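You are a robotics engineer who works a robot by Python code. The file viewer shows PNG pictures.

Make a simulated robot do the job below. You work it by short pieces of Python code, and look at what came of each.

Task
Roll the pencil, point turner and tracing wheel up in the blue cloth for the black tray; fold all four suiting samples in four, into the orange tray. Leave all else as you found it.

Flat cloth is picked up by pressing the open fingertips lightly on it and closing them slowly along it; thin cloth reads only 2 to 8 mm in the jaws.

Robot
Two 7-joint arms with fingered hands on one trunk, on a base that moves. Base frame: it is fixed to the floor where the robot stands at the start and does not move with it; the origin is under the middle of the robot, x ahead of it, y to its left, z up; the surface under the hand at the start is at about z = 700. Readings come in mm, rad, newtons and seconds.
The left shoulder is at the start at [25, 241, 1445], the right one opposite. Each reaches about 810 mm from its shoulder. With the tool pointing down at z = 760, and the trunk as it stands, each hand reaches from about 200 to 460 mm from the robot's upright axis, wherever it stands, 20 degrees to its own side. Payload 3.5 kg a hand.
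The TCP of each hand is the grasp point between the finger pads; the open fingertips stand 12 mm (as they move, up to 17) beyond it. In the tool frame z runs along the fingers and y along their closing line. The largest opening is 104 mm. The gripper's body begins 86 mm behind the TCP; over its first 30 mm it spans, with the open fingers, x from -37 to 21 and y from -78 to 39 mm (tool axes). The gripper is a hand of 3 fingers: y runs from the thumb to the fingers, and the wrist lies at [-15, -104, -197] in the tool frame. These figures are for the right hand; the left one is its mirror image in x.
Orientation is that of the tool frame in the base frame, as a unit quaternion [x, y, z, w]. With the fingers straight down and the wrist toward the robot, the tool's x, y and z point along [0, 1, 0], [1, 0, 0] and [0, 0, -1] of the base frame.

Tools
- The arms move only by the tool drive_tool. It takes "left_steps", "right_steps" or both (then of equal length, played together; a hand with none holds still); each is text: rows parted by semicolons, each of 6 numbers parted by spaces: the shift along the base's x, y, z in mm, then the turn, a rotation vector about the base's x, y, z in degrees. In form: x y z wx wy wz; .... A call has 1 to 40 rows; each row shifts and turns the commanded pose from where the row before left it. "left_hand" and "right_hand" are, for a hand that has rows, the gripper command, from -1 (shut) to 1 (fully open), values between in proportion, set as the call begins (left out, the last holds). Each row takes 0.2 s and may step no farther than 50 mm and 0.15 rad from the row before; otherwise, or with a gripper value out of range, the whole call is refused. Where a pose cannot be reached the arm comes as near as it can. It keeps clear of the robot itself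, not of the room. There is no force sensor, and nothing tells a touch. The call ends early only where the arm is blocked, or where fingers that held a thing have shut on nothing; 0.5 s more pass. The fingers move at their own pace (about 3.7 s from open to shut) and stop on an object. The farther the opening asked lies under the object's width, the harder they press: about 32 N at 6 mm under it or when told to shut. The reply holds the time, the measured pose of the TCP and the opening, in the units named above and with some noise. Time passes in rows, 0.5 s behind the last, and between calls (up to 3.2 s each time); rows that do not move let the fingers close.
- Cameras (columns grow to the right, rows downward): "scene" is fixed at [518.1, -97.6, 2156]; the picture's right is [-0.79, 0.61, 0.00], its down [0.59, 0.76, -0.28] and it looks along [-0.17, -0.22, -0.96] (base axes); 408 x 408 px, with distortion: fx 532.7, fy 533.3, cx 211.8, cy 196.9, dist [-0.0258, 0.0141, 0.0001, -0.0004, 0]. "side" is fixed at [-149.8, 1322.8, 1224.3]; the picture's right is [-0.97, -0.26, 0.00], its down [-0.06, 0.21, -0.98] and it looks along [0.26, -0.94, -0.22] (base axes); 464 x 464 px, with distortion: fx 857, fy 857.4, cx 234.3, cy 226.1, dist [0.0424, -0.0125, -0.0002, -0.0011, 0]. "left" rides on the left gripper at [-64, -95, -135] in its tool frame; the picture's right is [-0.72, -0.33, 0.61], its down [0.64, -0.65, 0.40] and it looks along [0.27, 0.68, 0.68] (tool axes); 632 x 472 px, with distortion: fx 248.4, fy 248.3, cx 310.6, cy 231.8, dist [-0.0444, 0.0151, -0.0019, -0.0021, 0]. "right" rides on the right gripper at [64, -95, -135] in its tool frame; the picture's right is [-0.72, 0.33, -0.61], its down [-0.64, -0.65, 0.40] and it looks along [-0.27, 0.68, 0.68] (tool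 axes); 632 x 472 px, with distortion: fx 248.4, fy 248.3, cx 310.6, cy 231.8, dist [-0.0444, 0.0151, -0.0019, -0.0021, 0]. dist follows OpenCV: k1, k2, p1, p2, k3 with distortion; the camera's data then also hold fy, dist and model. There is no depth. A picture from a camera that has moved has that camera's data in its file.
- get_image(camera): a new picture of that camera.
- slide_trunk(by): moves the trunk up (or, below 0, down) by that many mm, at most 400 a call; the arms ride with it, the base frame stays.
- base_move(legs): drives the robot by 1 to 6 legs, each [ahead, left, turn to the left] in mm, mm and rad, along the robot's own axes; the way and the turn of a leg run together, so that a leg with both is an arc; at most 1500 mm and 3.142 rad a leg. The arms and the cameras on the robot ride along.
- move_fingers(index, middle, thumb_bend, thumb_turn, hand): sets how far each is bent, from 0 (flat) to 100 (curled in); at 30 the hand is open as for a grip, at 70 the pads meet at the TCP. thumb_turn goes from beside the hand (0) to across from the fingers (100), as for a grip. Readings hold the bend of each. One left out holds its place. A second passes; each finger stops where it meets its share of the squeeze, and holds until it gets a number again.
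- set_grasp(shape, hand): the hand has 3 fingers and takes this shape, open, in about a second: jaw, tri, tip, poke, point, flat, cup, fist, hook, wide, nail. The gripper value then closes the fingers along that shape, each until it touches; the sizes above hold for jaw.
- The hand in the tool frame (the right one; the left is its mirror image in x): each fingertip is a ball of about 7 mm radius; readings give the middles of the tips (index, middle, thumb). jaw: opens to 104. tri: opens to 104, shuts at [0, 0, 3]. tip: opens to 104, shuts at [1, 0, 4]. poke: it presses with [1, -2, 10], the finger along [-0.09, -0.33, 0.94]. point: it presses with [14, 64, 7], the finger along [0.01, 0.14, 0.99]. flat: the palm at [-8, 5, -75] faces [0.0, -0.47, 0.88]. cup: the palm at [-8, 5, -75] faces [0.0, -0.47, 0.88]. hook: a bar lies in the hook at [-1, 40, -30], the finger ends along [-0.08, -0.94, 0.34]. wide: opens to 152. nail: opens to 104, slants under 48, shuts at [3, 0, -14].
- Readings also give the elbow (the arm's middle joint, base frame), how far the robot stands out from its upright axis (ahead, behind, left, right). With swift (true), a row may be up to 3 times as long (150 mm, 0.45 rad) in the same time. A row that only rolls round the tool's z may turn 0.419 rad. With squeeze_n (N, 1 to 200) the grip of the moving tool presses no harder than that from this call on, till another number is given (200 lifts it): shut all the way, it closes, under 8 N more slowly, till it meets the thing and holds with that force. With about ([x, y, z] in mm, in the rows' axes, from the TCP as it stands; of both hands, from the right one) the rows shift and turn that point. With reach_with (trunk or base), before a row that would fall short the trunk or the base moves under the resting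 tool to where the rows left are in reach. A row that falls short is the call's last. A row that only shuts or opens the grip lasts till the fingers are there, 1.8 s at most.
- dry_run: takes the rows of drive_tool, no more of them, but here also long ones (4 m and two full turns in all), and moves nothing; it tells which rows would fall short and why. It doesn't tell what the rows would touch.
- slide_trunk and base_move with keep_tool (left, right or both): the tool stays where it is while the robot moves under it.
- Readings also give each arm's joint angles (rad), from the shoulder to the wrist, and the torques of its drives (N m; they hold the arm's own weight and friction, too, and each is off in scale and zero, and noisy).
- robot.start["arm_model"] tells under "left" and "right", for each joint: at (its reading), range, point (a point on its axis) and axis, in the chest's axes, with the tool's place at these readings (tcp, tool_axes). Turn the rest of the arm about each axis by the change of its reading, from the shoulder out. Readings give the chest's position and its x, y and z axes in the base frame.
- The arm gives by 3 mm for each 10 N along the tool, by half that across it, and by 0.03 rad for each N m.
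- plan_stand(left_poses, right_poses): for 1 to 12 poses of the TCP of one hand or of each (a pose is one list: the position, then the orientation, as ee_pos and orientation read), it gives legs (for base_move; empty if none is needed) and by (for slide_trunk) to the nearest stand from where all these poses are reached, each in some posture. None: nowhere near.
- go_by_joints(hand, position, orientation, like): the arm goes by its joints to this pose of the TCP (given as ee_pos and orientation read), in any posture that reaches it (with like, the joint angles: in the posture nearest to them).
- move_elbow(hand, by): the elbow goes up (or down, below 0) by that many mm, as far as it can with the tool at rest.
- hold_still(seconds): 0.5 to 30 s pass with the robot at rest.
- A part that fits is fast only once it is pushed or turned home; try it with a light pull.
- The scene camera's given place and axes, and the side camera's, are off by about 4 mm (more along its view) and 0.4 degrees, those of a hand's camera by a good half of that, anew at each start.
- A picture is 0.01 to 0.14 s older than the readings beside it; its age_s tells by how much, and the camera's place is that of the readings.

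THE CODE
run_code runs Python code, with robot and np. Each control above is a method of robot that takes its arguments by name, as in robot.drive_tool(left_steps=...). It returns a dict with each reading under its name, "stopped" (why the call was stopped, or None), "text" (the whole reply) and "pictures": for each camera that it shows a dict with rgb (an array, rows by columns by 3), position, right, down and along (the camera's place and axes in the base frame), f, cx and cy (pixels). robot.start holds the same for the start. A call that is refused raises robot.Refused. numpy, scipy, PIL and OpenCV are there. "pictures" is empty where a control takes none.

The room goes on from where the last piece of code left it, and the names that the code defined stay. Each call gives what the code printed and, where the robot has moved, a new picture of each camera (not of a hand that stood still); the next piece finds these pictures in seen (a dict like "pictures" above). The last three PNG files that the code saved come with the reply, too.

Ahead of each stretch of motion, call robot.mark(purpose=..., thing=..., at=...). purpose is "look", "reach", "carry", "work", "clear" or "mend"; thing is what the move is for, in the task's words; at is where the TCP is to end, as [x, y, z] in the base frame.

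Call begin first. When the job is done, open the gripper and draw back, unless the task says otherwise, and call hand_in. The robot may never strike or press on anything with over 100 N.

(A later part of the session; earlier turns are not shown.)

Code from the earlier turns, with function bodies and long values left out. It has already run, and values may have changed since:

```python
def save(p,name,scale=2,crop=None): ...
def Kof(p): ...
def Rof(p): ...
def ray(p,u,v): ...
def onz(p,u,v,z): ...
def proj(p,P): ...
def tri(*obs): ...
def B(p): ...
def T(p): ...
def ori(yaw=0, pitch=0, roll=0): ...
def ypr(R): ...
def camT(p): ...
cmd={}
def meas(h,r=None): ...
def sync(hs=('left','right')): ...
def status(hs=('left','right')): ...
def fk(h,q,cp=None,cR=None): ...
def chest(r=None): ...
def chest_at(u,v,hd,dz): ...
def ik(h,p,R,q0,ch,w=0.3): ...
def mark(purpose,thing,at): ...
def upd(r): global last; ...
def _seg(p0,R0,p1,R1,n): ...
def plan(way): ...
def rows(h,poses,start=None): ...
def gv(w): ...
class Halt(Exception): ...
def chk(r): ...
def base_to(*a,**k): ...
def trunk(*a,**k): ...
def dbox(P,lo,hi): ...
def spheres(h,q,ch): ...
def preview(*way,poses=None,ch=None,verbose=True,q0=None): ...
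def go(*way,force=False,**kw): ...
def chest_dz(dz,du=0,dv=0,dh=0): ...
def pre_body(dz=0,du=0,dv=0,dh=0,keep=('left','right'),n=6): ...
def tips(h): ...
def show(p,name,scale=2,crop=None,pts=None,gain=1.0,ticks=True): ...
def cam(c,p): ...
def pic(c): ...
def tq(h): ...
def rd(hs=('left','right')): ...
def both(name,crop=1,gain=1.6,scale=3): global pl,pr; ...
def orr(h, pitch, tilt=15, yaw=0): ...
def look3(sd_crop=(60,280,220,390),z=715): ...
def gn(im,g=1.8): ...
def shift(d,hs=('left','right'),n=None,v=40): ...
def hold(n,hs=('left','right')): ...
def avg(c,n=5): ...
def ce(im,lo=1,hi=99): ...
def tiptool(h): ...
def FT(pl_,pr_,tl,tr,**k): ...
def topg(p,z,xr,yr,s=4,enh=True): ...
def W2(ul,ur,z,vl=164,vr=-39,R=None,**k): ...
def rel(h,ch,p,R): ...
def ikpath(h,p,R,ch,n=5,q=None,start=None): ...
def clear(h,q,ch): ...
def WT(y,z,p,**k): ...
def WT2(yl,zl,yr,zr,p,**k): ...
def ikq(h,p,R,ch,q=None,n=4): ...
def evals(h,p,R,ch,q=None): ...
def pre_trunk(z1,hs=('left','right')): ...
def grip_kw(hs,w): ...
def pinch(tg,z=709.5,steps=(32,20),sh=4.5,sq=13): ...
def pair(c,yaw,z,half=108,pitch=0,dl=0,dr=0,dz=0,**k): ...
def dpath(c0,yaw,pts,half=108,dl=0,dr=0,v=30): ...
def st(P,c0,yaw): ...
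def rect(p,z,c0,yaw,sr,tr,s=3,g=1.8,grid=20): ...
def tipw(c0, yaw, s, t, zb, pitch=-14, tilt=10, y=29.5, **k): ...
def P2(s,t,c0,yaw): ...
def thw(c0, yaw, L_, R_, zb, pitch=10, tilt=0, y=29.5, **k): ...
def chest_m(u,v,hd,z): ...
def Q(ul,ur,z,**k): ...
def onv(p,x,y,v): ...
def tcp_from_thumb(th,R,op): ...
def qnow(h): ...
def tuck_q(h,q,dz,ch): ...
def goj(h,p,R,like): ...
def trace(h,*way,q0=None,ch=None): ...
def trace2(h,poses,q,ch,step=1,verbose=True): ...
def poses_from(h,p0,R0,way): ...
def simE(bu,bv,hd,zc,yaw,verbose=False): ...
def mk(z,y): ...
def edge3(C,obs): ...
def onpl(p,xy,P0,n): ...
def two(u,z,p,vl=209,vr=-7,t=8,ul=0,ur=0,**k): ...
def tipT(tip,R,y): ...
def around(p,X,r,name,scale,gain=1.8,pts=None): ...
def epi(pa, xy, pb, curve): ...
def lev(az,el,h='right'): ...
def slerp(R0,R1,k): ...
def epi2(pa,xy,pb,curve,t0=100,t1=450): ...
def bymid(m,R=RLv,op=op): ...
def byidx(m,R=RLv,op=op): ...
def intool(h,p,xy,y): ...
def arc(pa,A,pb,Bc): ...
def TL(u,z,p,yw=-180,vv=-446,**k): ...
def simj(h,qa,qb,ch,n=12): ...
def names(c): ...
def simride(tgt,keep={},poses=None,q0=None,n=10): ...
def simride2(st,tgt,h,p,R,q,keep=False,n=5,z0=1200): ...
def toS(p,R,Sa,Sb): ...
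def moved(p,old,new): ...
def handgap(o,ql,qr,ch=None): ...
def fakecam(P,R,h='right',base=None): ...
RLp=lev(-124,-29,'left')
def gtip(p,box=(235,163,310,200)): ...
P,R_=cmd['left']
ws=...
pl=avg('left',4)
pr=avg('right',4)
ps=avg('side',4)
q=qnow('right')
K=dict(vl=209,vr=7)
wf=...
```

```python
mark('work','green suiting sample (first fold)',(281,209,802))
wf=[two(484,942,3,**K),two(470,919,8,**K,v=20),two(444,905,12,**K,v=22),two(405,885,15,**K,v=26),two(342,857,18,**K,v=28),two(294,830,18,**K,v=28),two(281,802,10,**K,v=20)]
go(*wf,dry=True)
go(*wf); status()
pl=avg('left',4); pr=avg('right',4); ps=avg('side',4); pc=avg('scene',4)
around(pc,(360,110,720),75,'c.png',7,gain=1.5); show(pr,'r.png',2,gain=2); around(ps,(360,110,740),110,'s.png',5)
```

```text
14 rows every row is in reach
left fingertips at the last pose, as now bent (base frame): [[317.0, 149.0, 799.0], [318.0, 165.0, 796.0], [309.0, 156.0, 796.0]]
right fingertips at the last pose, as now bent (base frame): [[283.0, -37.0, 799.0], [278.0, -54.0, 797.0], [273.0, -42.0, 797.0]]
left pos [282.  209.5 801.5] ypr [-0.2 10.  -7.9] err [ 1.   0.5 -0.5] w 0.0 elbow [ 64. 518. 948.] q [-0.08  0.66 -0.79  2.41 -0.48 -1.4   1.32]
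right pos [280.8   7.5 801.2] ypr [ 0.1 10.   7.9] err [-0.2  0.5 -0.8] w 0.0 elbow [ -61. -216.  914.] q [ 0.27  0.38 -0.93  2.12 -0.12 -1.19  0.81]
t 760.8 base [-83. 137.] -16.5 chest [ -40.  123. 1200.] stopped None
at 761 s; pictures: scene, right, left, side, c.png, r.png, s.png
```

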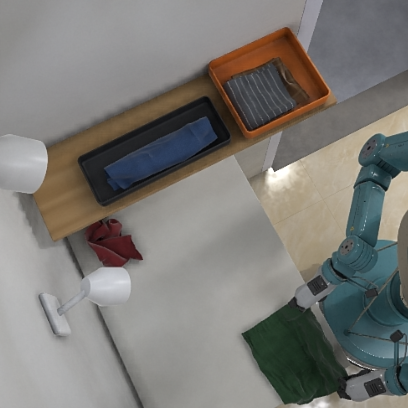

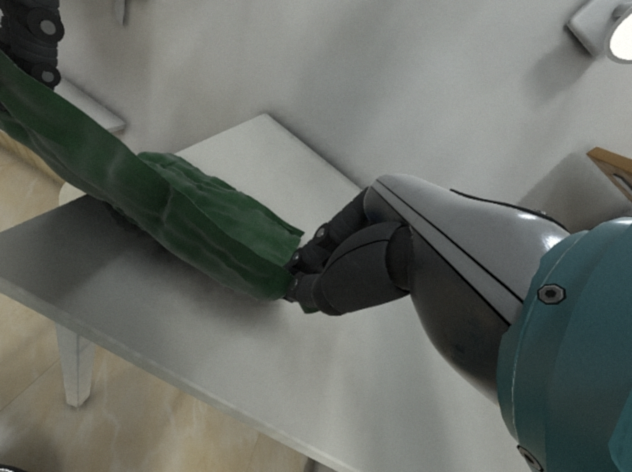

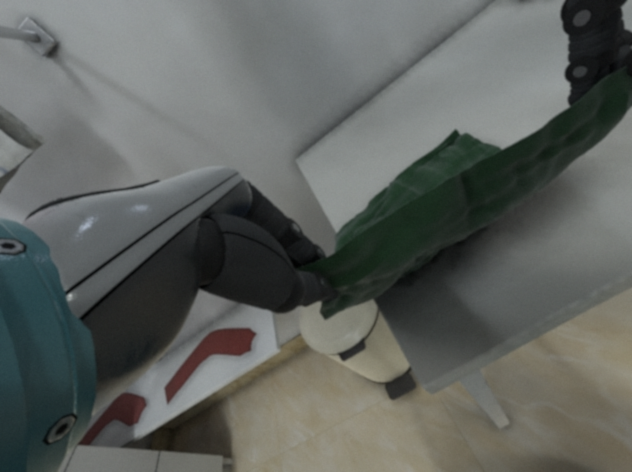

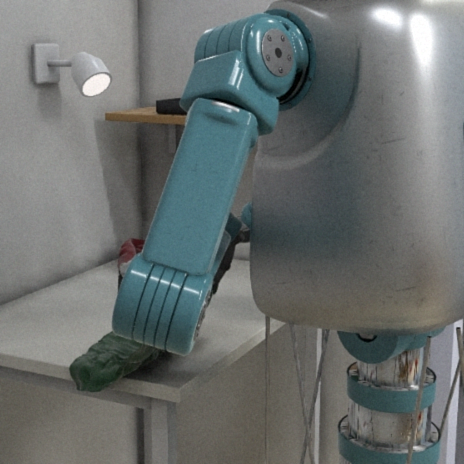

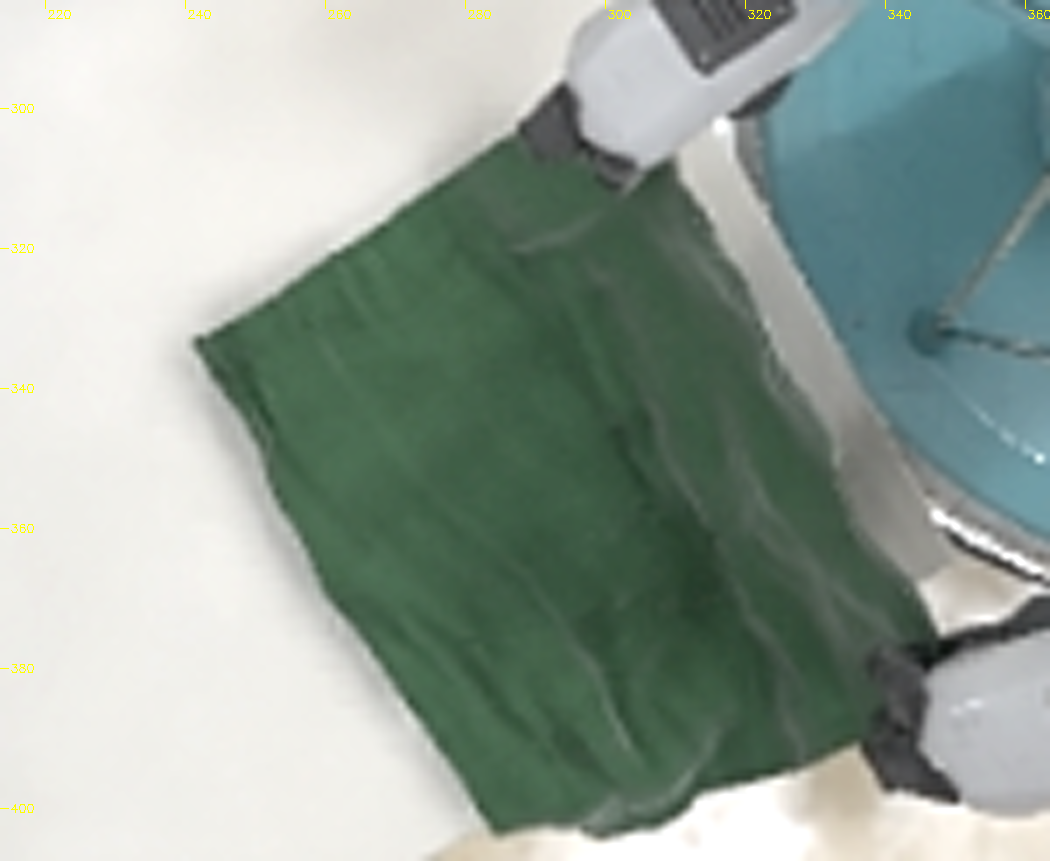

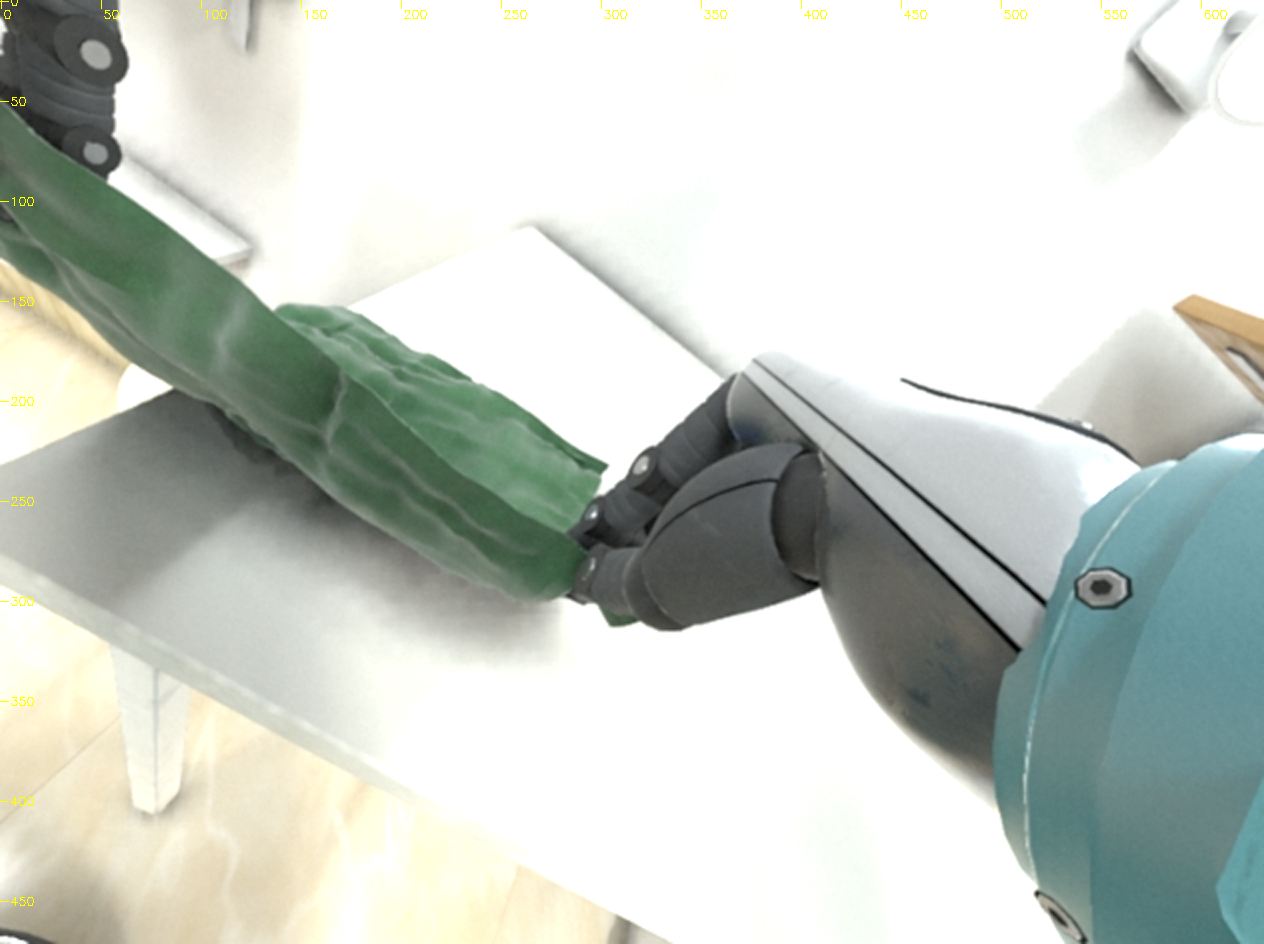

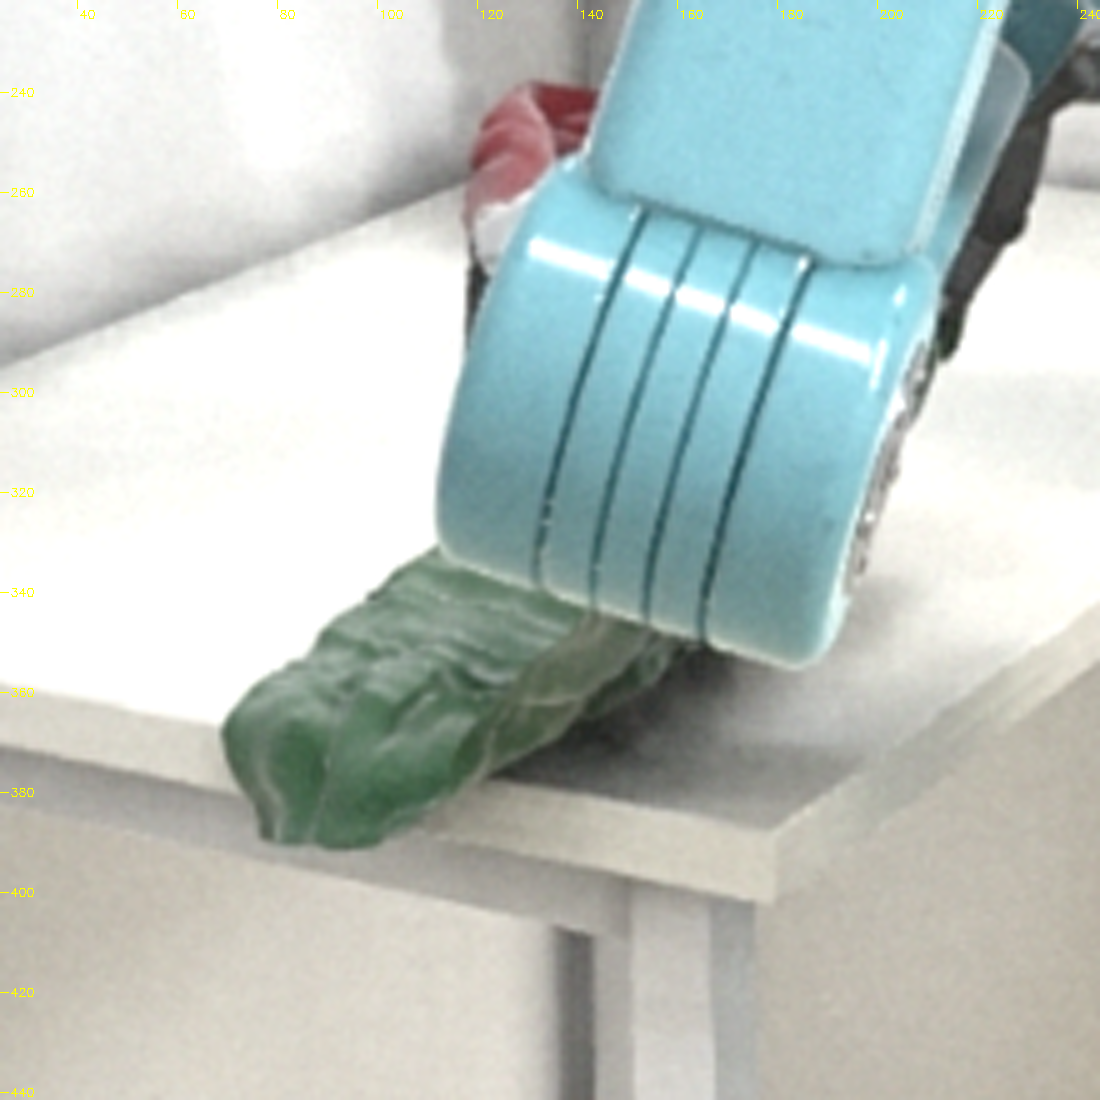

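```python
for xy in [(241.3,333),(251,351),(260,369),(272,385),(284.5,403.5),(298,404.5),(312,398.5)]: print(xy,onz(pc,*xy,705).round())
print(tri((pc,241.3,333),(pr,303,233),(pl,455,130)))
print(tri((pc,284.5,403.5),(ps,69,368)),tri((pc,298,404.5),(ps,95,391)),tri((pc,288,403),(ps,77,389)))
for xy in [(69,368),(77,389),(95,391),(112,384),(122,375)]: print(xy,[onv(ps,*xy,v).round() for v in (205,215,225)])
show(ps,'s.png',10,(55,330,155,405),gain=2); show(pl,'l.png',6,(300,190,440,330),gain=2.5)
```

```text
(241.3, 333) [437.  -7. 705.]
(251, 351) [436.  45. 705.]
(260, 369) [437.  95. 705.]
(272, 385) [428. 144. 705.]
(284.5, 403.5) [421. 198. 705.]
(298, 404.5) [392. 216. 705.]
(312, 398.5) [353. 220. 705.]
(array([438.5,  -5.7, 716.7]), [1.9, 0.4, 2.2])
(array([424.6, 201.7, 698.8]), [4.5, 4.5]) (array([381.5, 216.1, 671.5]), [9.0, 9.0]) (array([410.6, 207.2, 666.8]), [1.0, 1.0])
(69, 368) [array([428., 205., 699.]), array([420., 215., 704.]), array([412., 225., 709.])]
(77, 389) [array([414., 205., 665.]), array([406., 215., 671.]), array([399., 225., 676.])]
(95, 391) [array([378., 205., 668.]), array([371., 215., 674.]), array([364., 225., 679.])]
(112, 384) [array([345., 205., 686.]), array([338., 215., 691.]), array([331., 225., 696.])]
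(122, 375) [array([326., 205., 705.]), array([319., 215., 710.]), array([312., 225., 715.])]
at 761 s; pictures: s.png, l.png
```

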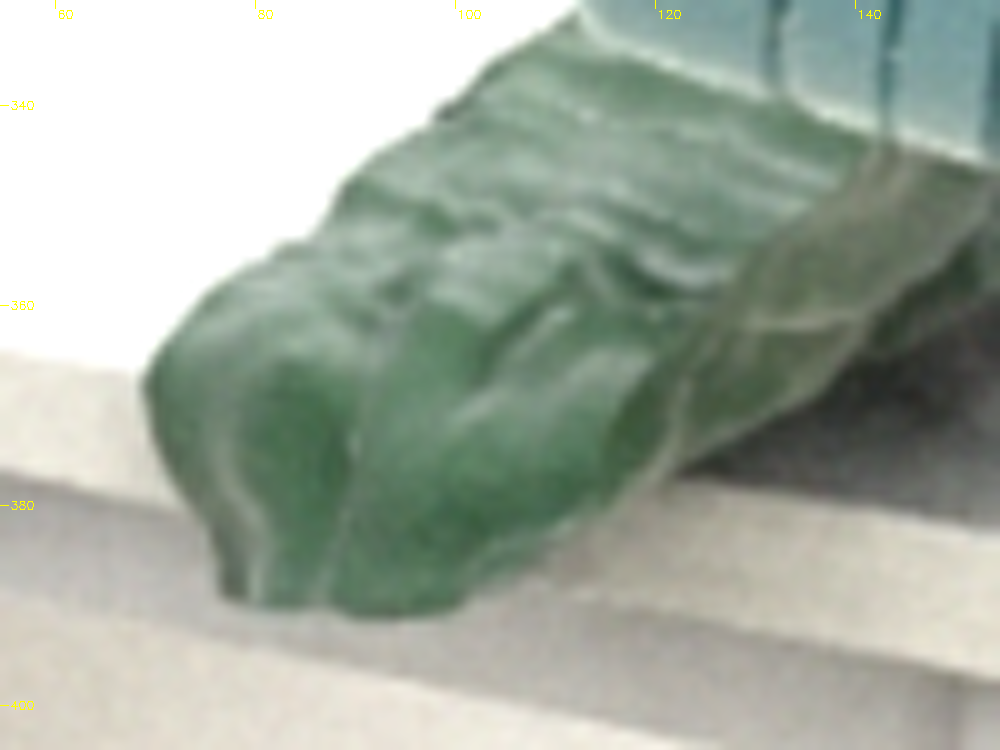

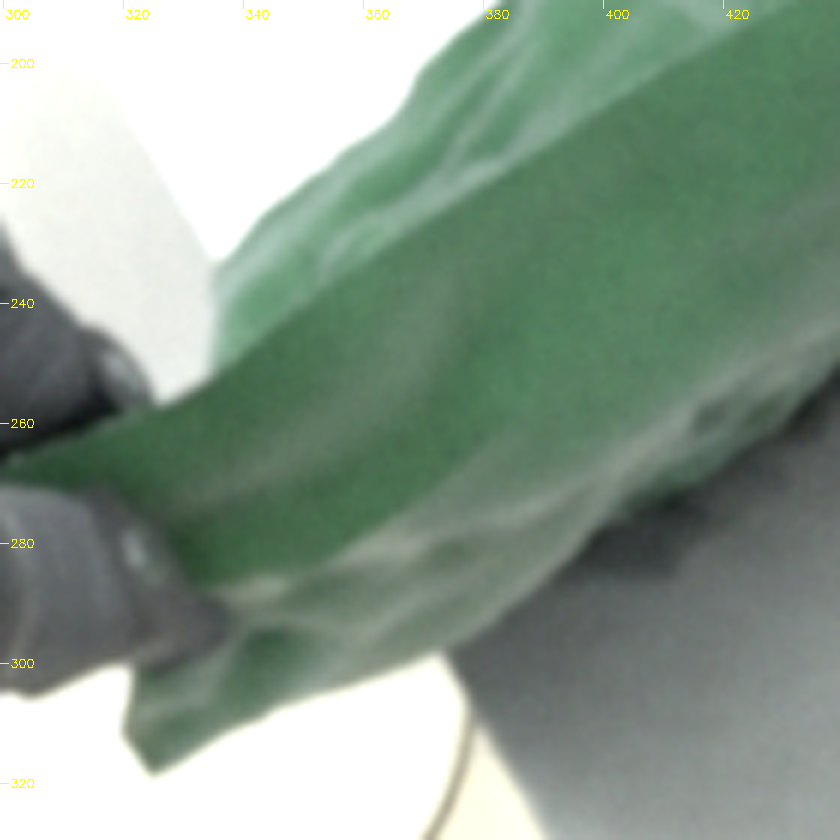

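```python
mark('work','green suiting sample (first fold)',(407,210,728))
wr=[two(297,800,7,**K,v=20,ul=-1),two(319,796,2,**K,v=22,ul=-3),two(352,780,-10,**K,v=22,ul=-6),two(384,758,-20,**K,v=22,ul=-9),two(408,740,-26,**K,v=16,ul=-12),two(421,728,-28,vl=210,vr=8,v=10,ul=-14)]
preview(*wr)
go(*wr); status()
pl=avg('left',4); pr=avg('right',4); ps=avg('side',4); pc=avg('scene',4)
show(pl,'l.png',3,(200,100,560,400),gain=2.2); show(pr,'r.png',3,(60,100,420,400),gain=2.2); around(ps,(380,110,720),100,'s.png',5)
```

```text
left 11 rows; clearance (73, 'table', 14, 10) ik err 0.0 end elbow [195. 437. 948.] q [ 0.47  0.49 -0.54  1.6   0.55 -1.46  0.85] ext 446
right 11 rows; clearance (69, 'table', 14, 10) ik err 0.0 end elbow [ 161. -106. 1028.] q [ 1.02 -0.19 -0.87  0.57  0.62 -1.18  0.38] ext 573
left pos [407.8 210.6 727.8] ypr [ -0.4 -27.9  -7.8] err [ 0.8  0.6 -0.2] w 0.0 elbow [200. 441. 952.] q [ 0.49  0.51 -0.57  1.6   0.57 -1.45  0.87]
right pos [421.    7.7 727. ] ypr [  0.2 -28.    7.8] err [ 0.  -0.3 -1. ] w 0.0 elbow [ 163. -108. 1031.] q [ 1.04 -0.18 -0.96  0.56  0.69 -1.16  0.4 ]
t 763.6 base [-83. 137.] -16.5 chest [ -40.  123. 1200.] stopped None
at 764 s; pictures: scene, right, left, side, l.png, r.png, s.png
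```

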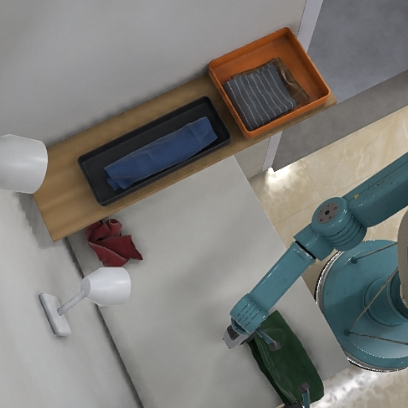

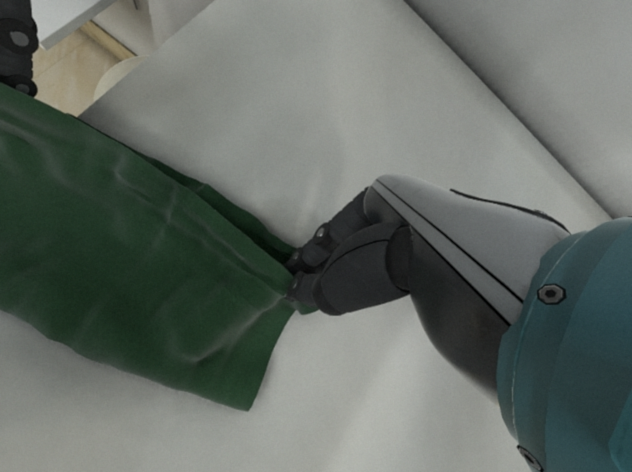

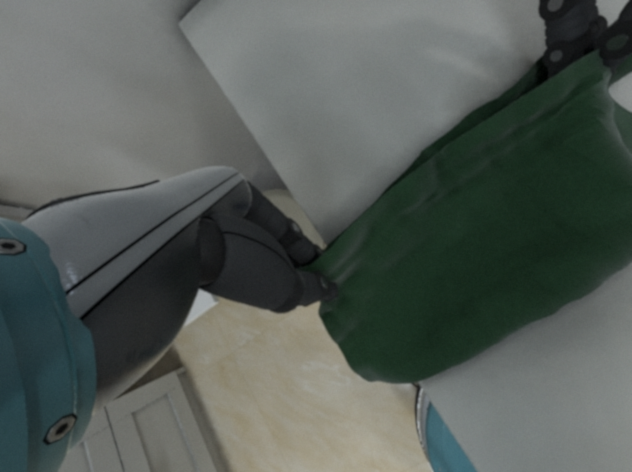

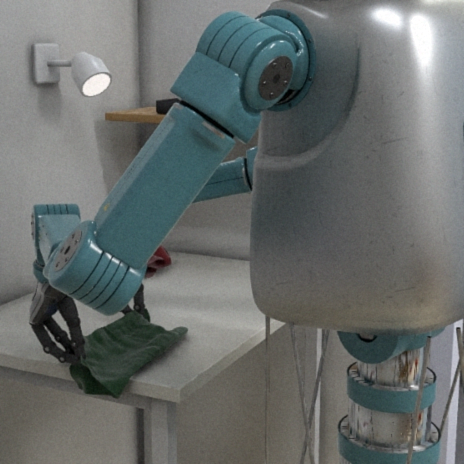

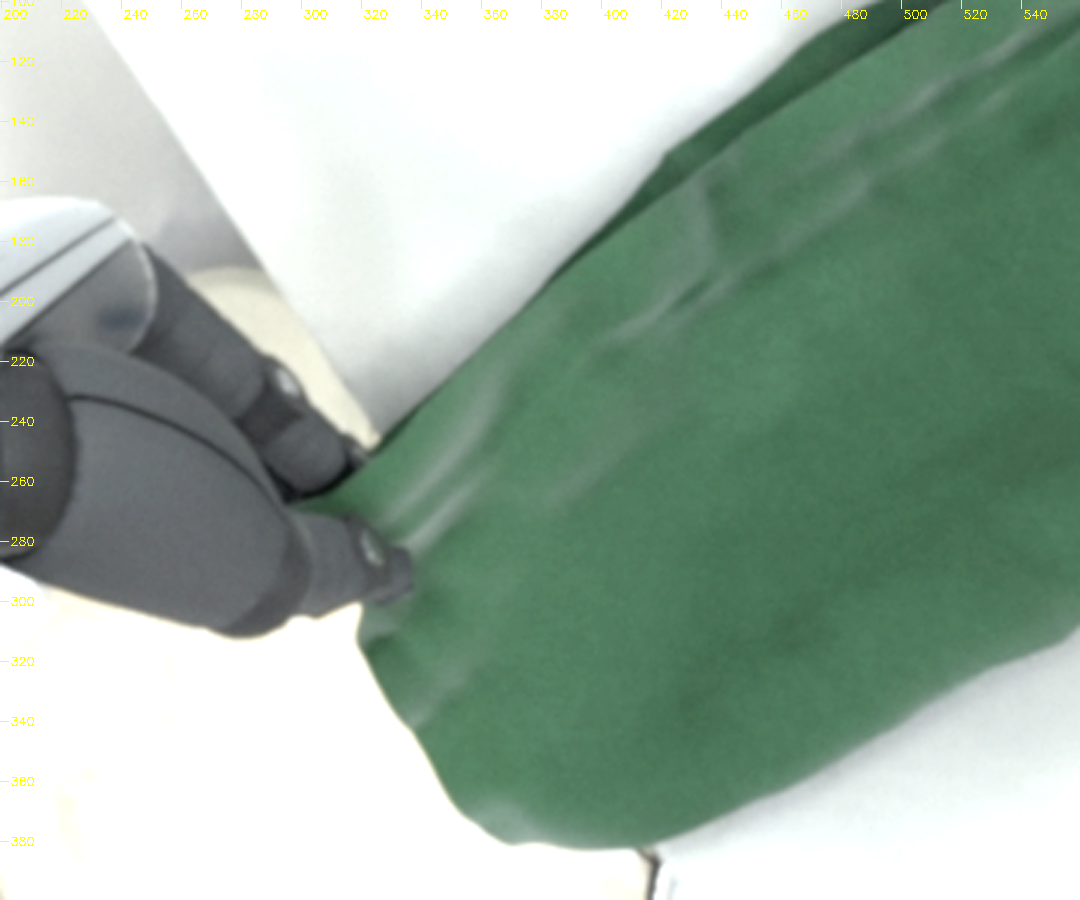

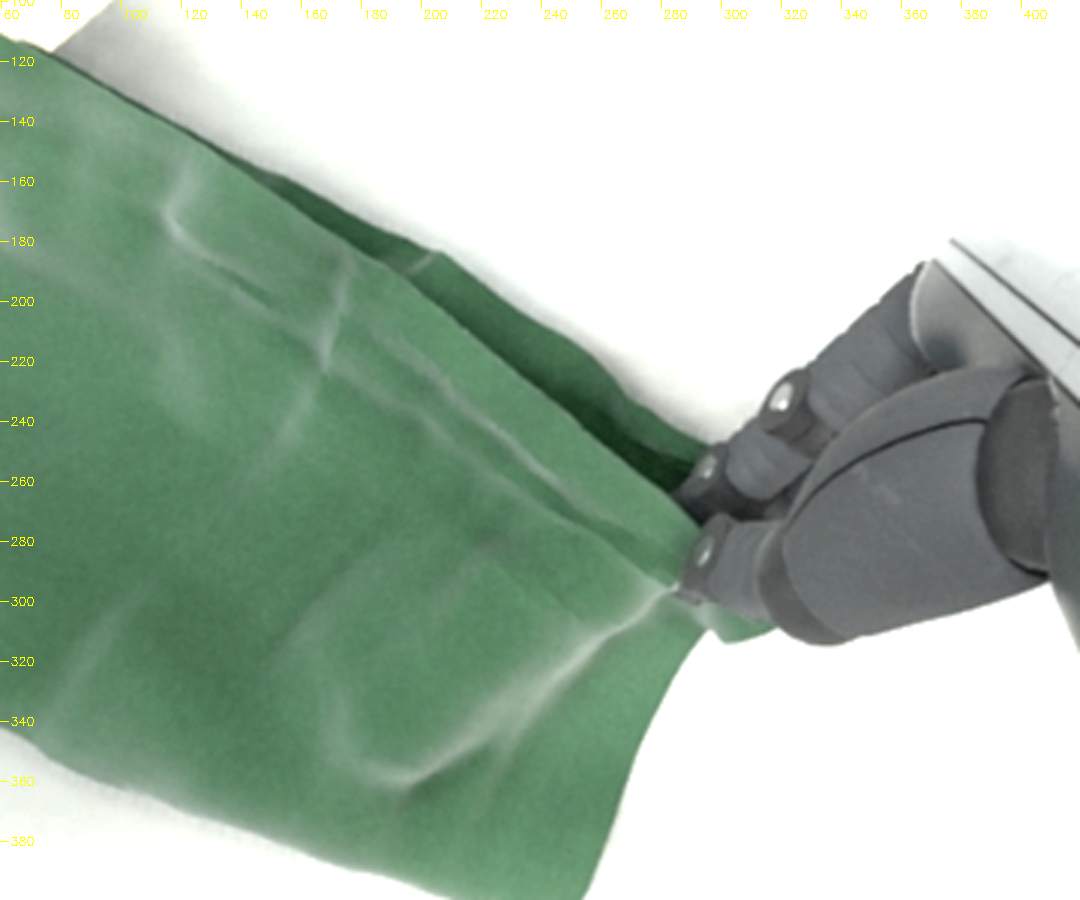

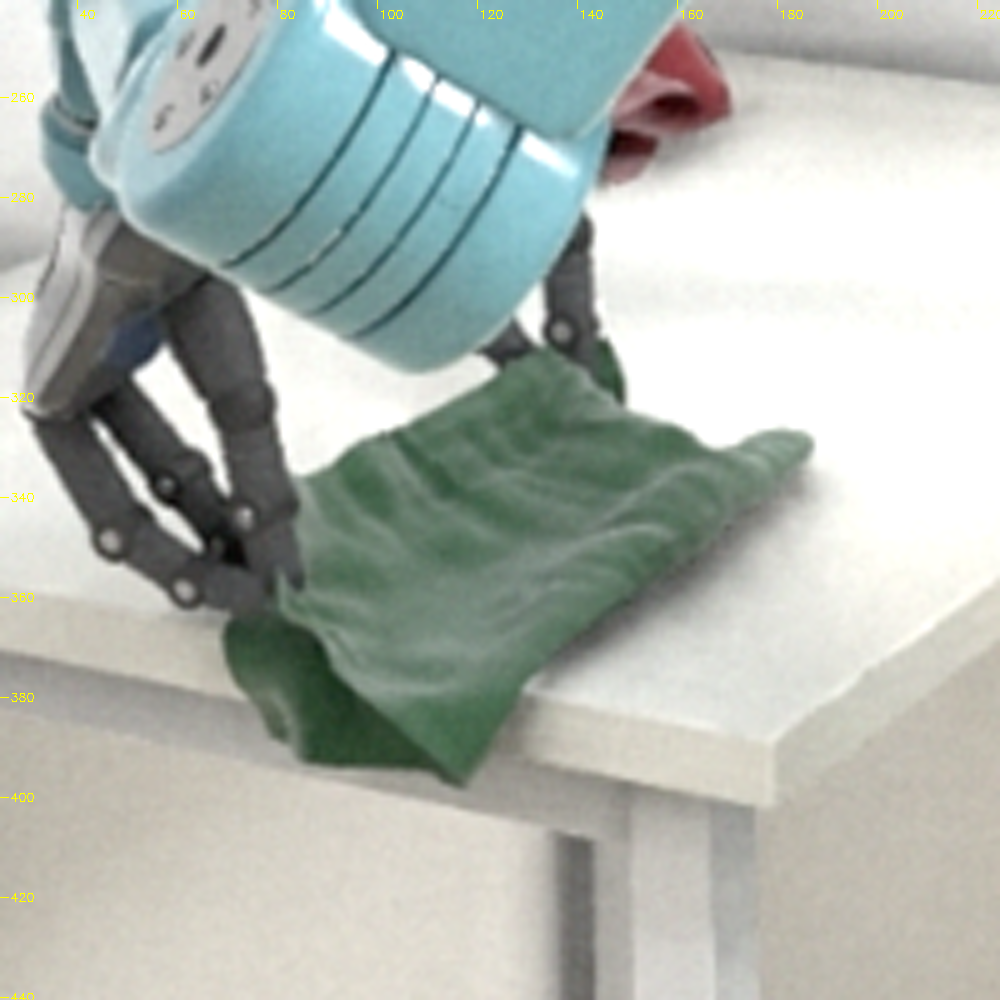

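```python
print('top',tri((pr,176,186),(pl,433,157)),'low',tri((pr,205,183),(pl,421,150)))
topL=[(325,252),(360,215),(385,190),(433,157),(470,133),(510,104),(560,78),(595,52)]
for xy in [(100,132),(140,157),(210,208),(250,237),(283,265)]: print('top',xy,epi2(pr,xy,pl,topL,100,320))
for xy in [(150,157),(205,183),(258,218),(290,245)]: print('low',xy,onz(pr,*xy,707).round())
print('fold',[onz(pr,*xy,708).round() for xy in [(250,410),(160,382),(80,355),(0,310)]])
```

```text
top (array([425.8, 105.7, 739.2]), [1.2, 1.2]) low (array([441.3,  99.9, 716. ]), [0.5, 0.5])
top (100, 132) (array([421.9, 139.1, 764.5]), 0.0, array([393.6, 184.1]))
top (140, 157) (array([425. , 125.5, 750.4]), 0.1, array([409.6, 173.1]))
top (210, 208) (array([425.5,  82.3, 739.5]), 0.2, array([468.1, 134.2]))
top (250, 237) (array([424.8,  52.6, 740. ]), 0.1, array([513.8, 102. ]))
top (283, 265) (array([423.3,  23.4, 729. ]), 0.3, array([551. ,  82.7]))
low (150, 157) [435. 142. 707.]
low (205, 183) [443. 102. 707.]
low (258, 218) [444.  56. 707.]
low (290, 245) [442.  24. 707.]
fold [array([328., -18., 708.]), array([318.,  44., 708.]), array([310.,  93., 708.]), array([312., 142., 708.])]
at 764 s; pictures: none, as the robot has not moved
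```

```python
K2=dict(vl=210,vr=8,ul=-14)
mark('clear','green suiting sample',(438,210,772))
go(two(422,729,-28,**K2,n=3),two(423,731,-28,**K2,n=3),two(434,735,-27,**K2,n=2),two(448,746,-22,**K2,n=2),two(452,772,-10,**K2,n=3),L=32,R=32); status()
pl=avg('left',4); pr=avg('right',4); ps=avg('side',4); pc=avg('scene',4)
show(pl,'l.png',2,gain=2); show(pr,'r.png',2,gain=2); around(ps,(380,110,720),100,'s.png',5)
```

```text
left pos [438.5 210.7 771.3] ypr [ -0.2 -10.1  -7.7] err [ 0.5  0.7 -0.7] w 32.9 elbow [187. 463. 954.] q [ 0.43  0.57 -0.57  1.83  0.34 -1.37  0.97]
right pos [451.8   8.4 771.1] ypr [  0.1 -10.    7.8] err [-0.2  0.4 -0.9] w 31.3 elbow [ 154. -187. 1035.] q [ 1.12  0.09 -1.35  1.09  0.74 -1.    0.82]
t 767.6 base [-83. 137.] -16.5 chest [ -40.  123. 1200.] stopped None
at 768 s; pictures: scene, right, left, side, l.png, r.png, s.png
```

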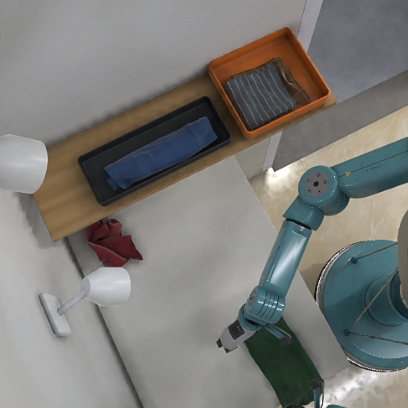

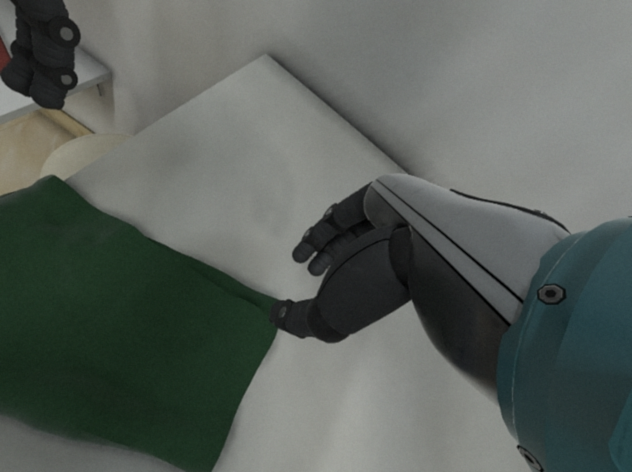

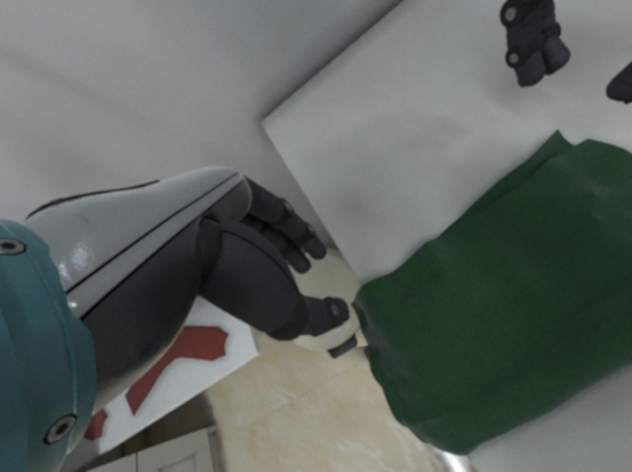

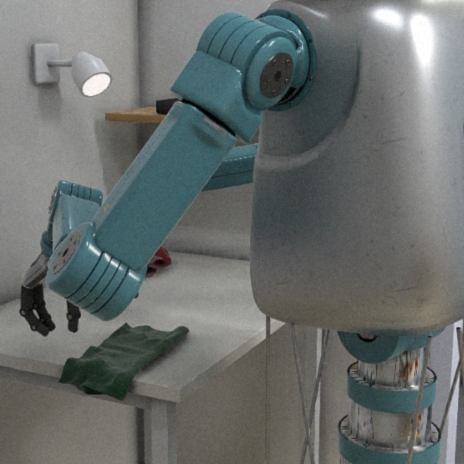

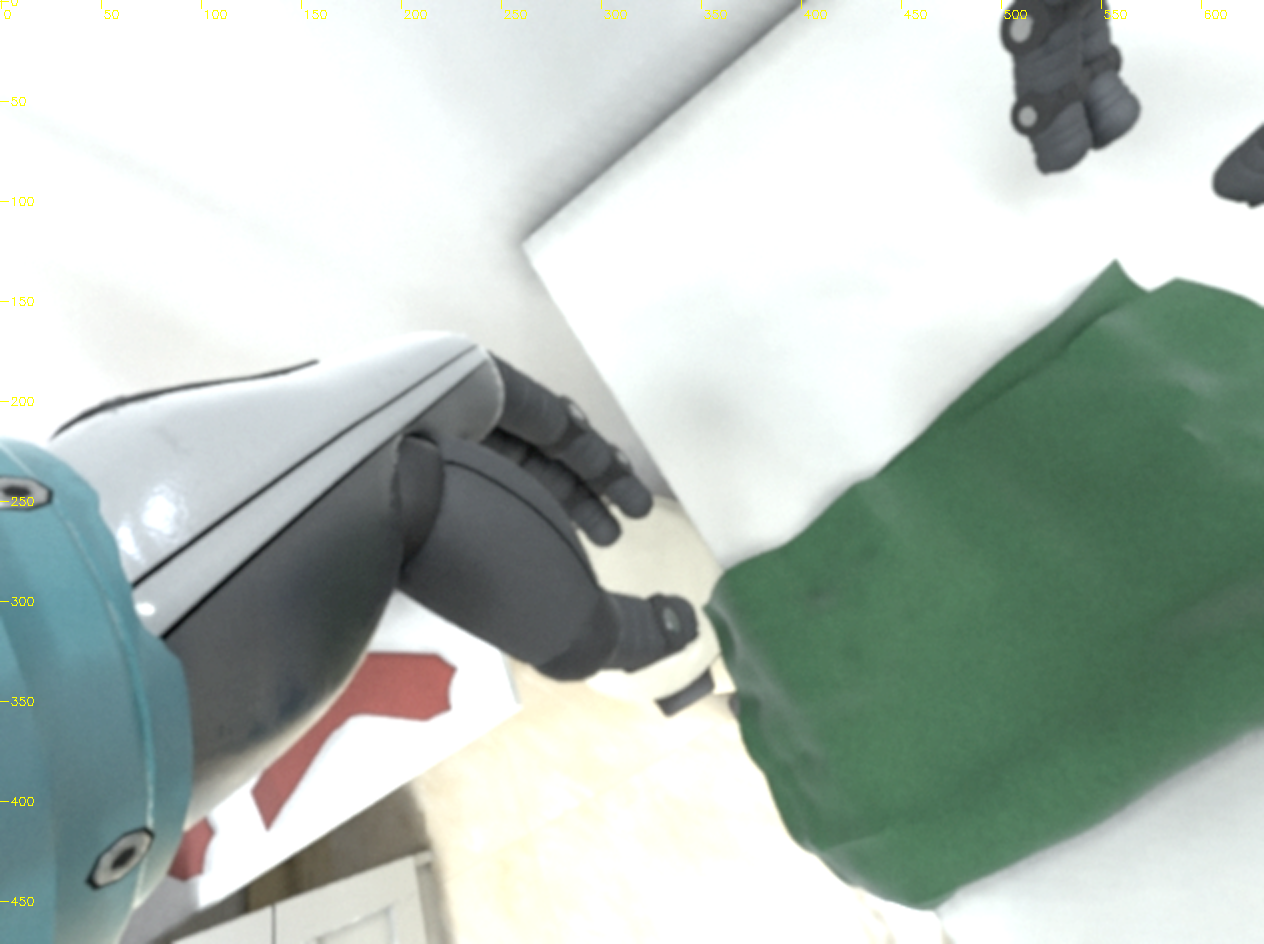

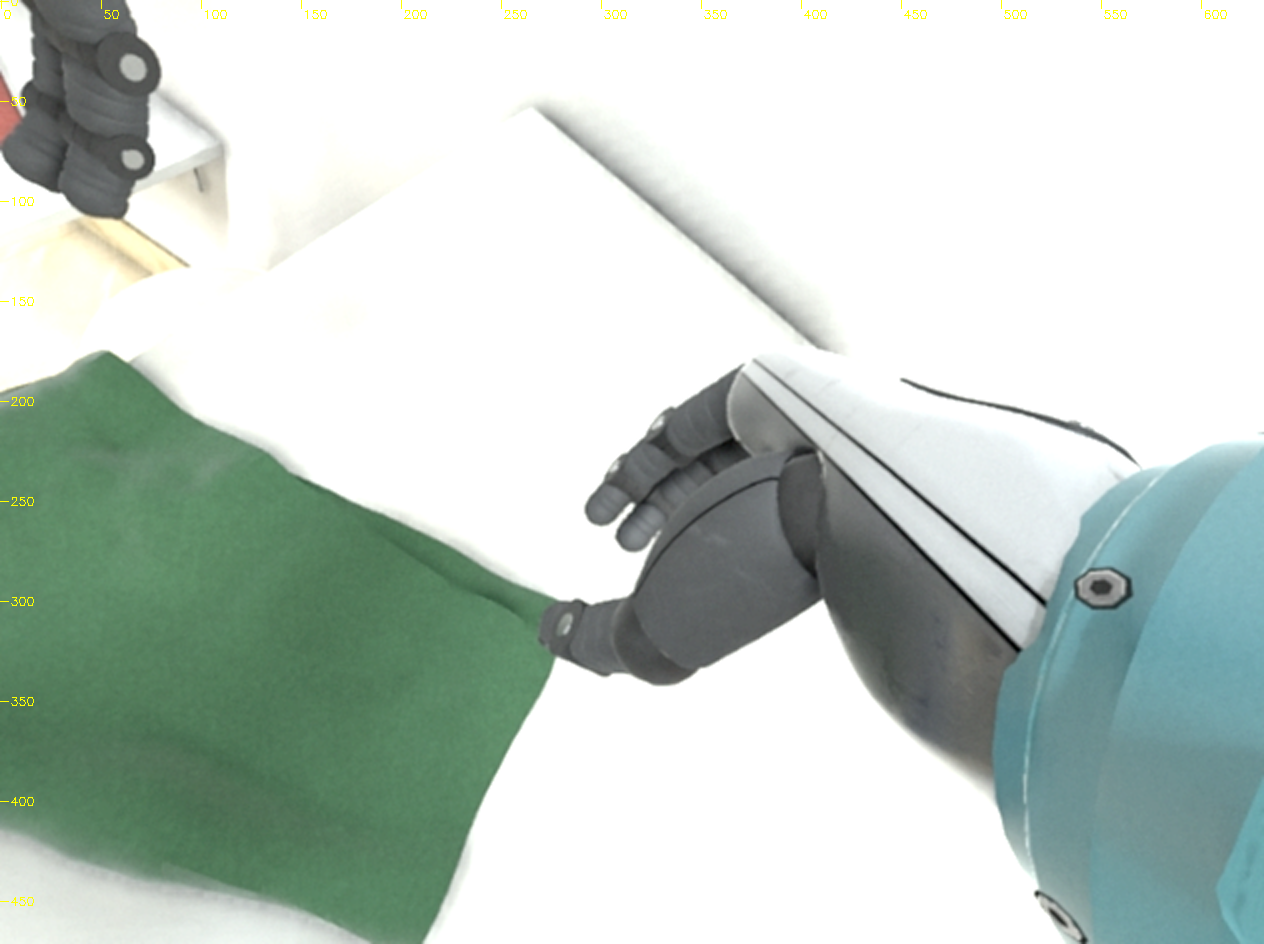

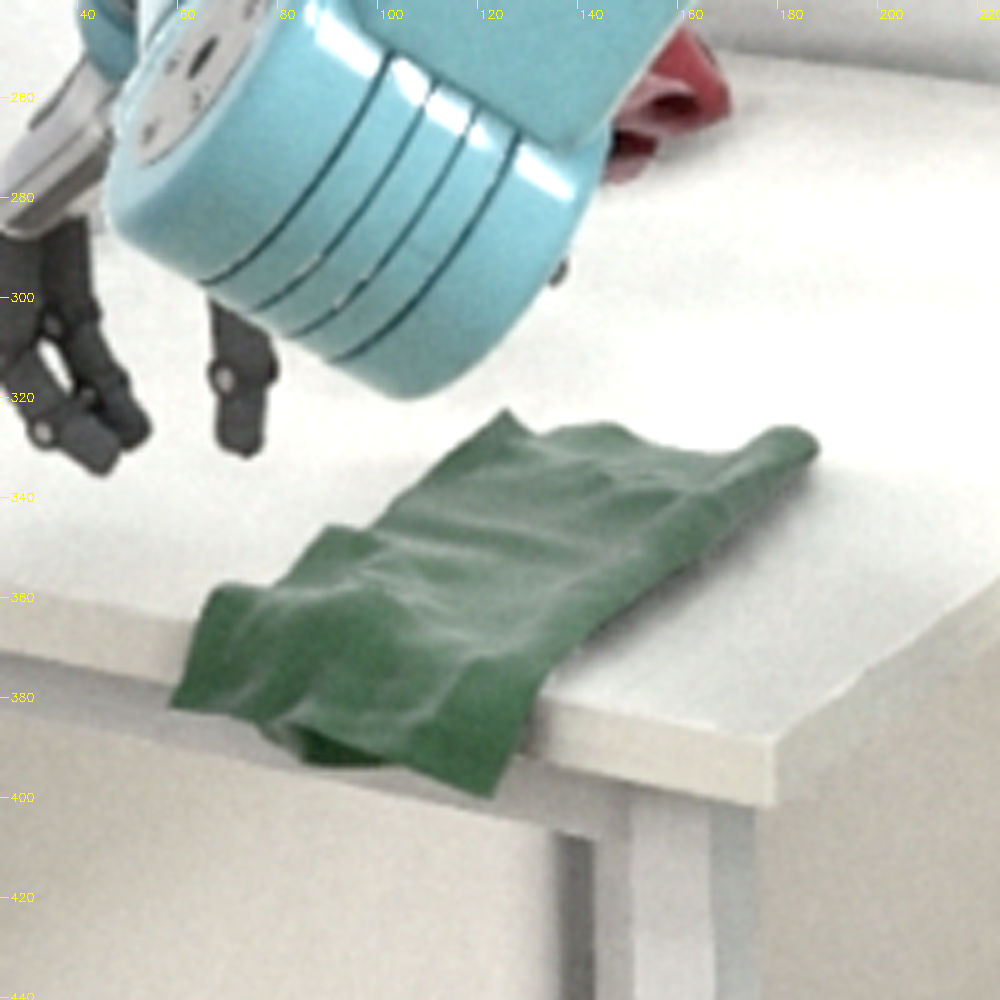

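```python
for xy in [(59,382),(76,384),(85,392.5),(100,393.5),(108,395),(123,400),(88,386)]: print(xy,[onv(ps,*xy,v).round() for v in (200,210,220)])
print(tri((ps,59,382),(pl,351,303)),tri((ps,123,400),(pl,462,453)))
um=378; RLs=ori(-90,76)
ch2=chest_m(-83,137,-16.5,1100)
wa=[dict(left=((425,232,790),ori(-40,5)),right=((450,8,820),orr('right',-5,8,0))),dict(left=((um+3,280,800),ori(-88,42)),right=((445,5,870),orr('right',0,8,0)))]
res=preview(*wa)
ql=trace('left',*wa); qr=trace('right',*wa)
for z in (1170,1135,1100):
    c=chest_m(-83,137,-16.5,z); ql,e,pts=ik('left',np.array([um+3,280,800+z-1200.]),ori(-88,42),ql,c); qr,e2,pts2=ik('right',np.array([445,5,870+z-1200.]),orr('right',0,8,0),qr,c)
    print(z,e.round(1),clear('left',ql,c),pts[3].round(),e2.round(1),clear('right',qr,c),pts2[3].round())
for th,pt in [((258,655),60),((243,648),76),((190,648),76),((204.5,669),76),((209,701),70)]:
    R_=ori(-90,pt); P=tcp_from_thumb((um,*th),R_,80); ql,e,pts=ik('left',P,R_,ql,ch2); print(th,P.round(),e.round(1),ql.round(2),'wrist',pts[5].round(),'elbow',pts[3].round(),round(np.linalg.norm(pts[5]-pts[1])),clear('left',ql,ch2))
```

```text
(59, 382) [array([453., 200., 669.]), array([445., 210., 674.]), array([437., 220., 679.])]
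(76, 384) [array([419., 200., 671.]), array([411., 210., 676.]), array([404., 220., 681.])]
(85, 392.5) [array([402., 200., 659.]), array([394., 210., 665.]), array([387., 220., 670.])]
(100, 393.5) [array([372., 200., 663.]), array([365., 210., 668.]), array([358., 220., 674.])]
(108, 395) [array([357., 200., 663.]), array([350., 210., 669.]), array([343., 220., 674.])]
(123, 400) [array([329., 200., 660.]), array([322., 210., 665.]), array([315., 220., 671.])]
(88, 386) [array([395., 200., 672.]), array([388., 210., 677.]), array([381., 220., 682.])]
(array([436.5, 220.1, 678.9]), [0.7, 0.7]) (array([308.4, 210.6, 670.6]), [11.1, 11.1])
left 15 rows; clearance (132, 'table', 14, 0) ik err 0.0 end elbow [ 151.  559. 1006.] q [ 0.19  0.92 -0.44  1.35  2.51 -1.12 -1.95] ext 489
right 15 rows; clearance (45, 'shelf', 5, 14) ik err 0.0 end elbow [ 143. -235. 1047.] q [ 1.15  0.25 -1.27  1.54  0.59 -1.18  0.98] ext 457
[436. 214. 775.] [186. 480. 962.] (132, 'table', 14) [ 0.42  0.64 -0.6   1.87  0.37 -1.29  0.91]
[434. 217. 778.] [184. 496. 971.] (136, 'table', 14) [ 0.41  0.7  -0.62  1.91  0.4  -1.2   0.84]
[432. 221. 781.] [184. 511. 981.] (140, 'table', 14) [ 0.4   0.76 -0.65  1.93  0.43 -1.11  0.76]
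[429. 225. 784.] [185. 525. 993.] (144, 'table', 14) [ 0.4   0.83 -0.68  1.95  0.46 -1.01  0.68]
[427. 228. 787.] [ 186.  539. 1007.] (147, 'table', 14) [ 0.41  0.89 -0.72  1.97  0.5  -0.91  0.6 ]
[425. 232. 790.] [ 188.  551. 1022.] (151, 'table', 14) [ 0.43  0.96 -0.77  1.98  0.54 -0.81  0.51]
[420. 237. 791.] [ 177.  566. 1031.] (155, 'table', 14) [ 0.36  1.02 -0.73  1.97  0.65 -0.63  0.37]
[415. 243. 792.] [ 173.  578. 1045.] (158, 'table', 14) [ 0.33  1.08 -0.74  1.94  0.82 -0.45  0.19]
[410. 248. 793.] [ 173.  587. 1059.] (162, 'table', 14) [ 0.35  1.14 -0.8   1.89  1.17 -0.29 -0.18]
[405. 253. 794.] [ 149.  585. 1039.] (167, 'table', 14) [ 0.16  1.07 -0.55  1.83  1.71 -0.37 -0.84]
[401. 259. 796.] [ 137.  582. 1027.] (171, 'table', 14) [ 0.08  1.02 -0.43  1.75  2.03 -0.5  -1.25]
[396. 264. 797.] [ 130.  576. 1016.] (175, 'table', 14) [ 0.05  0.97 -0.35  1.67  2.2  -0.66 -1.49]
[391. 269. 798.] [ 131.  570. 1009.] (180, 'table', 14) [ 0.07  0.94 -0.34  1.57  2.32 -0.82 -1.67]
[386. 275. 799.] [ 138.  565. 1006.] (185, 'table', 14) [ 0.12  0.92 -0.37  1.47  2.42 -0.97 -1.82]
[381. 280. 800.] [ 151.  559. 1006.] (189, 'table', 14) [ 0.19  0.92 -0.44  1.35  2.51 -1.12 -1.95]
[452.   8. 780.] [ 154. -193. 1036.] (87, 'shelf', 5) [ 1.12  0.11 -1.35  1.13  0.73 -1.01  0.84]
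[451.   8. 788.] [ 153. -198. 1037.] (82, 'shelf', 5) [ 1.12  0.13 -1.34  1.18  0.71 -1.03  0.86]
[451.   8. 796.] [ 152. -202. 1037.] (78, 'shelf', 5) [ 1.13  0.14 -1.33  1.22  0.7  -1.04  0.88]
[451.   8. 804.] [ 151. -206. 1038.] (74, 'shelf', 5) [ 1.13  0.16 -1.33  1.26  0.68 -1.06  0.89]
[450.   8. 812.] [ 150. -210. 1039.] (70, 'shelf', 5) [ 1.13  0.17 -1.32  1.29  0.67 -1.07  0.91]
[450.   8. 820.] [ 149. -214. 1040.] (66, 'shelf', 5) [ 1.13  0.18 -1.31  1.33  0.65 -1.09  0.92]
[449.   8. 826.] [ 148. -217. 1041.] (63, 'shelf', 5) [ 1.13  0.19 -1.31  1.36  0.65 -1.1   0.93]
[449.   7. 831.] [ 147. -219. 1042.] (61, 'shelf', 5) [ 1.14  0.2  -1.3   1.38  0.64 -1.11  0.94]
[448.   7. 837.] [ 147. -222. 1042.] (58, 'shelf', 5) [ 1.14  0.21 -1.3   1.4   0.63 -1.12  0.95]
[448.   7. 842.] [ 146. -224. 1043.] (56, 'shelf', 5) [ 1.14  0.22 -1.29  1.43  0.62 -1.13  0.95]
[447.   6. 848.] [ 145. -227. 1044.] (53, 'shelf', 5) [ 1.14  0.23 -1.29  1.45  0.62 -1.14  0.96]
[447.   6. 853.] [ 145. -229. 1045.] (51, 'shelf', 5) [ 1.14  0.23 -1.28  1.47  0.61 -1.15  0.97]
[446.   6. 859.] [ 144. -231. 1046.] (49, 'shelf', 5) [ 1.14  0.24 -1.28  1.49  0.6  -1.16  0.97]
[446.   5. 864.] [ 144. -233. 1046.] (47, 'shelf', 5) [ 1.15  0.25 -1.27  1.52  0.6  -1.17  0.98]
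[445.   5. 870.] [ 143. -235. 1047.] (45, 'shelf', 5) [ 1.15  0.25 -1.27  1.54  0.59 -1.18  0.98]
1170 0.0 (167, 'table', 14) [152. 563. 977.] 0.0 (43, 'shelf', 5) [ 149. -240. 1013.]
1135 0.0 (144, 'table', 14) [154. 565. 944.] 0.0 (56, 'shelf', 5) [ 153. -243.  972.]
1100 0.0 (125, 'table', 14) [156. 567. 911.] 0.0 (79, 'shelf', 5) [ 157. -247.  932.]
(258, 655) [378. 237. 698.] 0.0 [ 0.27  0.7  -0.41  1.15  2.62 -1.38 -2.13] wrist [393. 460. 706.] elbow [165. 509. 861.] 518 (95, 'table', 14)
(243, 648) [378. 234. 695.] 0.0 [ 0.43  0.49 -0.37  0.67  2.65 -1.78 -2.25] wrist [393. 451. 641.] elbow [194. 444. 838.] 567 (96, 'table', 14)
(190, 648) [378. 181. 695.] 0.0 [ 0.41  0.39 -0.29  0.77  2.54 -1.67 -2.22] wrist [393. 398. 641.] elbow [183. 421. 825.] 559 (45, 'table', 14)
(204.5, 669) [378. 196. 716.] 0.0 [ 0.34  0.44 -0.23  0.94  2.54 -1.62 -2.13] wrist [393. 413. 662.] elbow [167. 440. 825.] 544 (67, 'table', 14)
(209, 701) [378. 196. 747.] 0.0 [ 0.22  0.52 -0.18  1.26  2.5  -1.42 -1.98] wrist [393. 417. 716.] elbow [145. 473. 832.] 502 (87, 'table', 14)
at 768 s; pictures: none, as the robot has not moved
```

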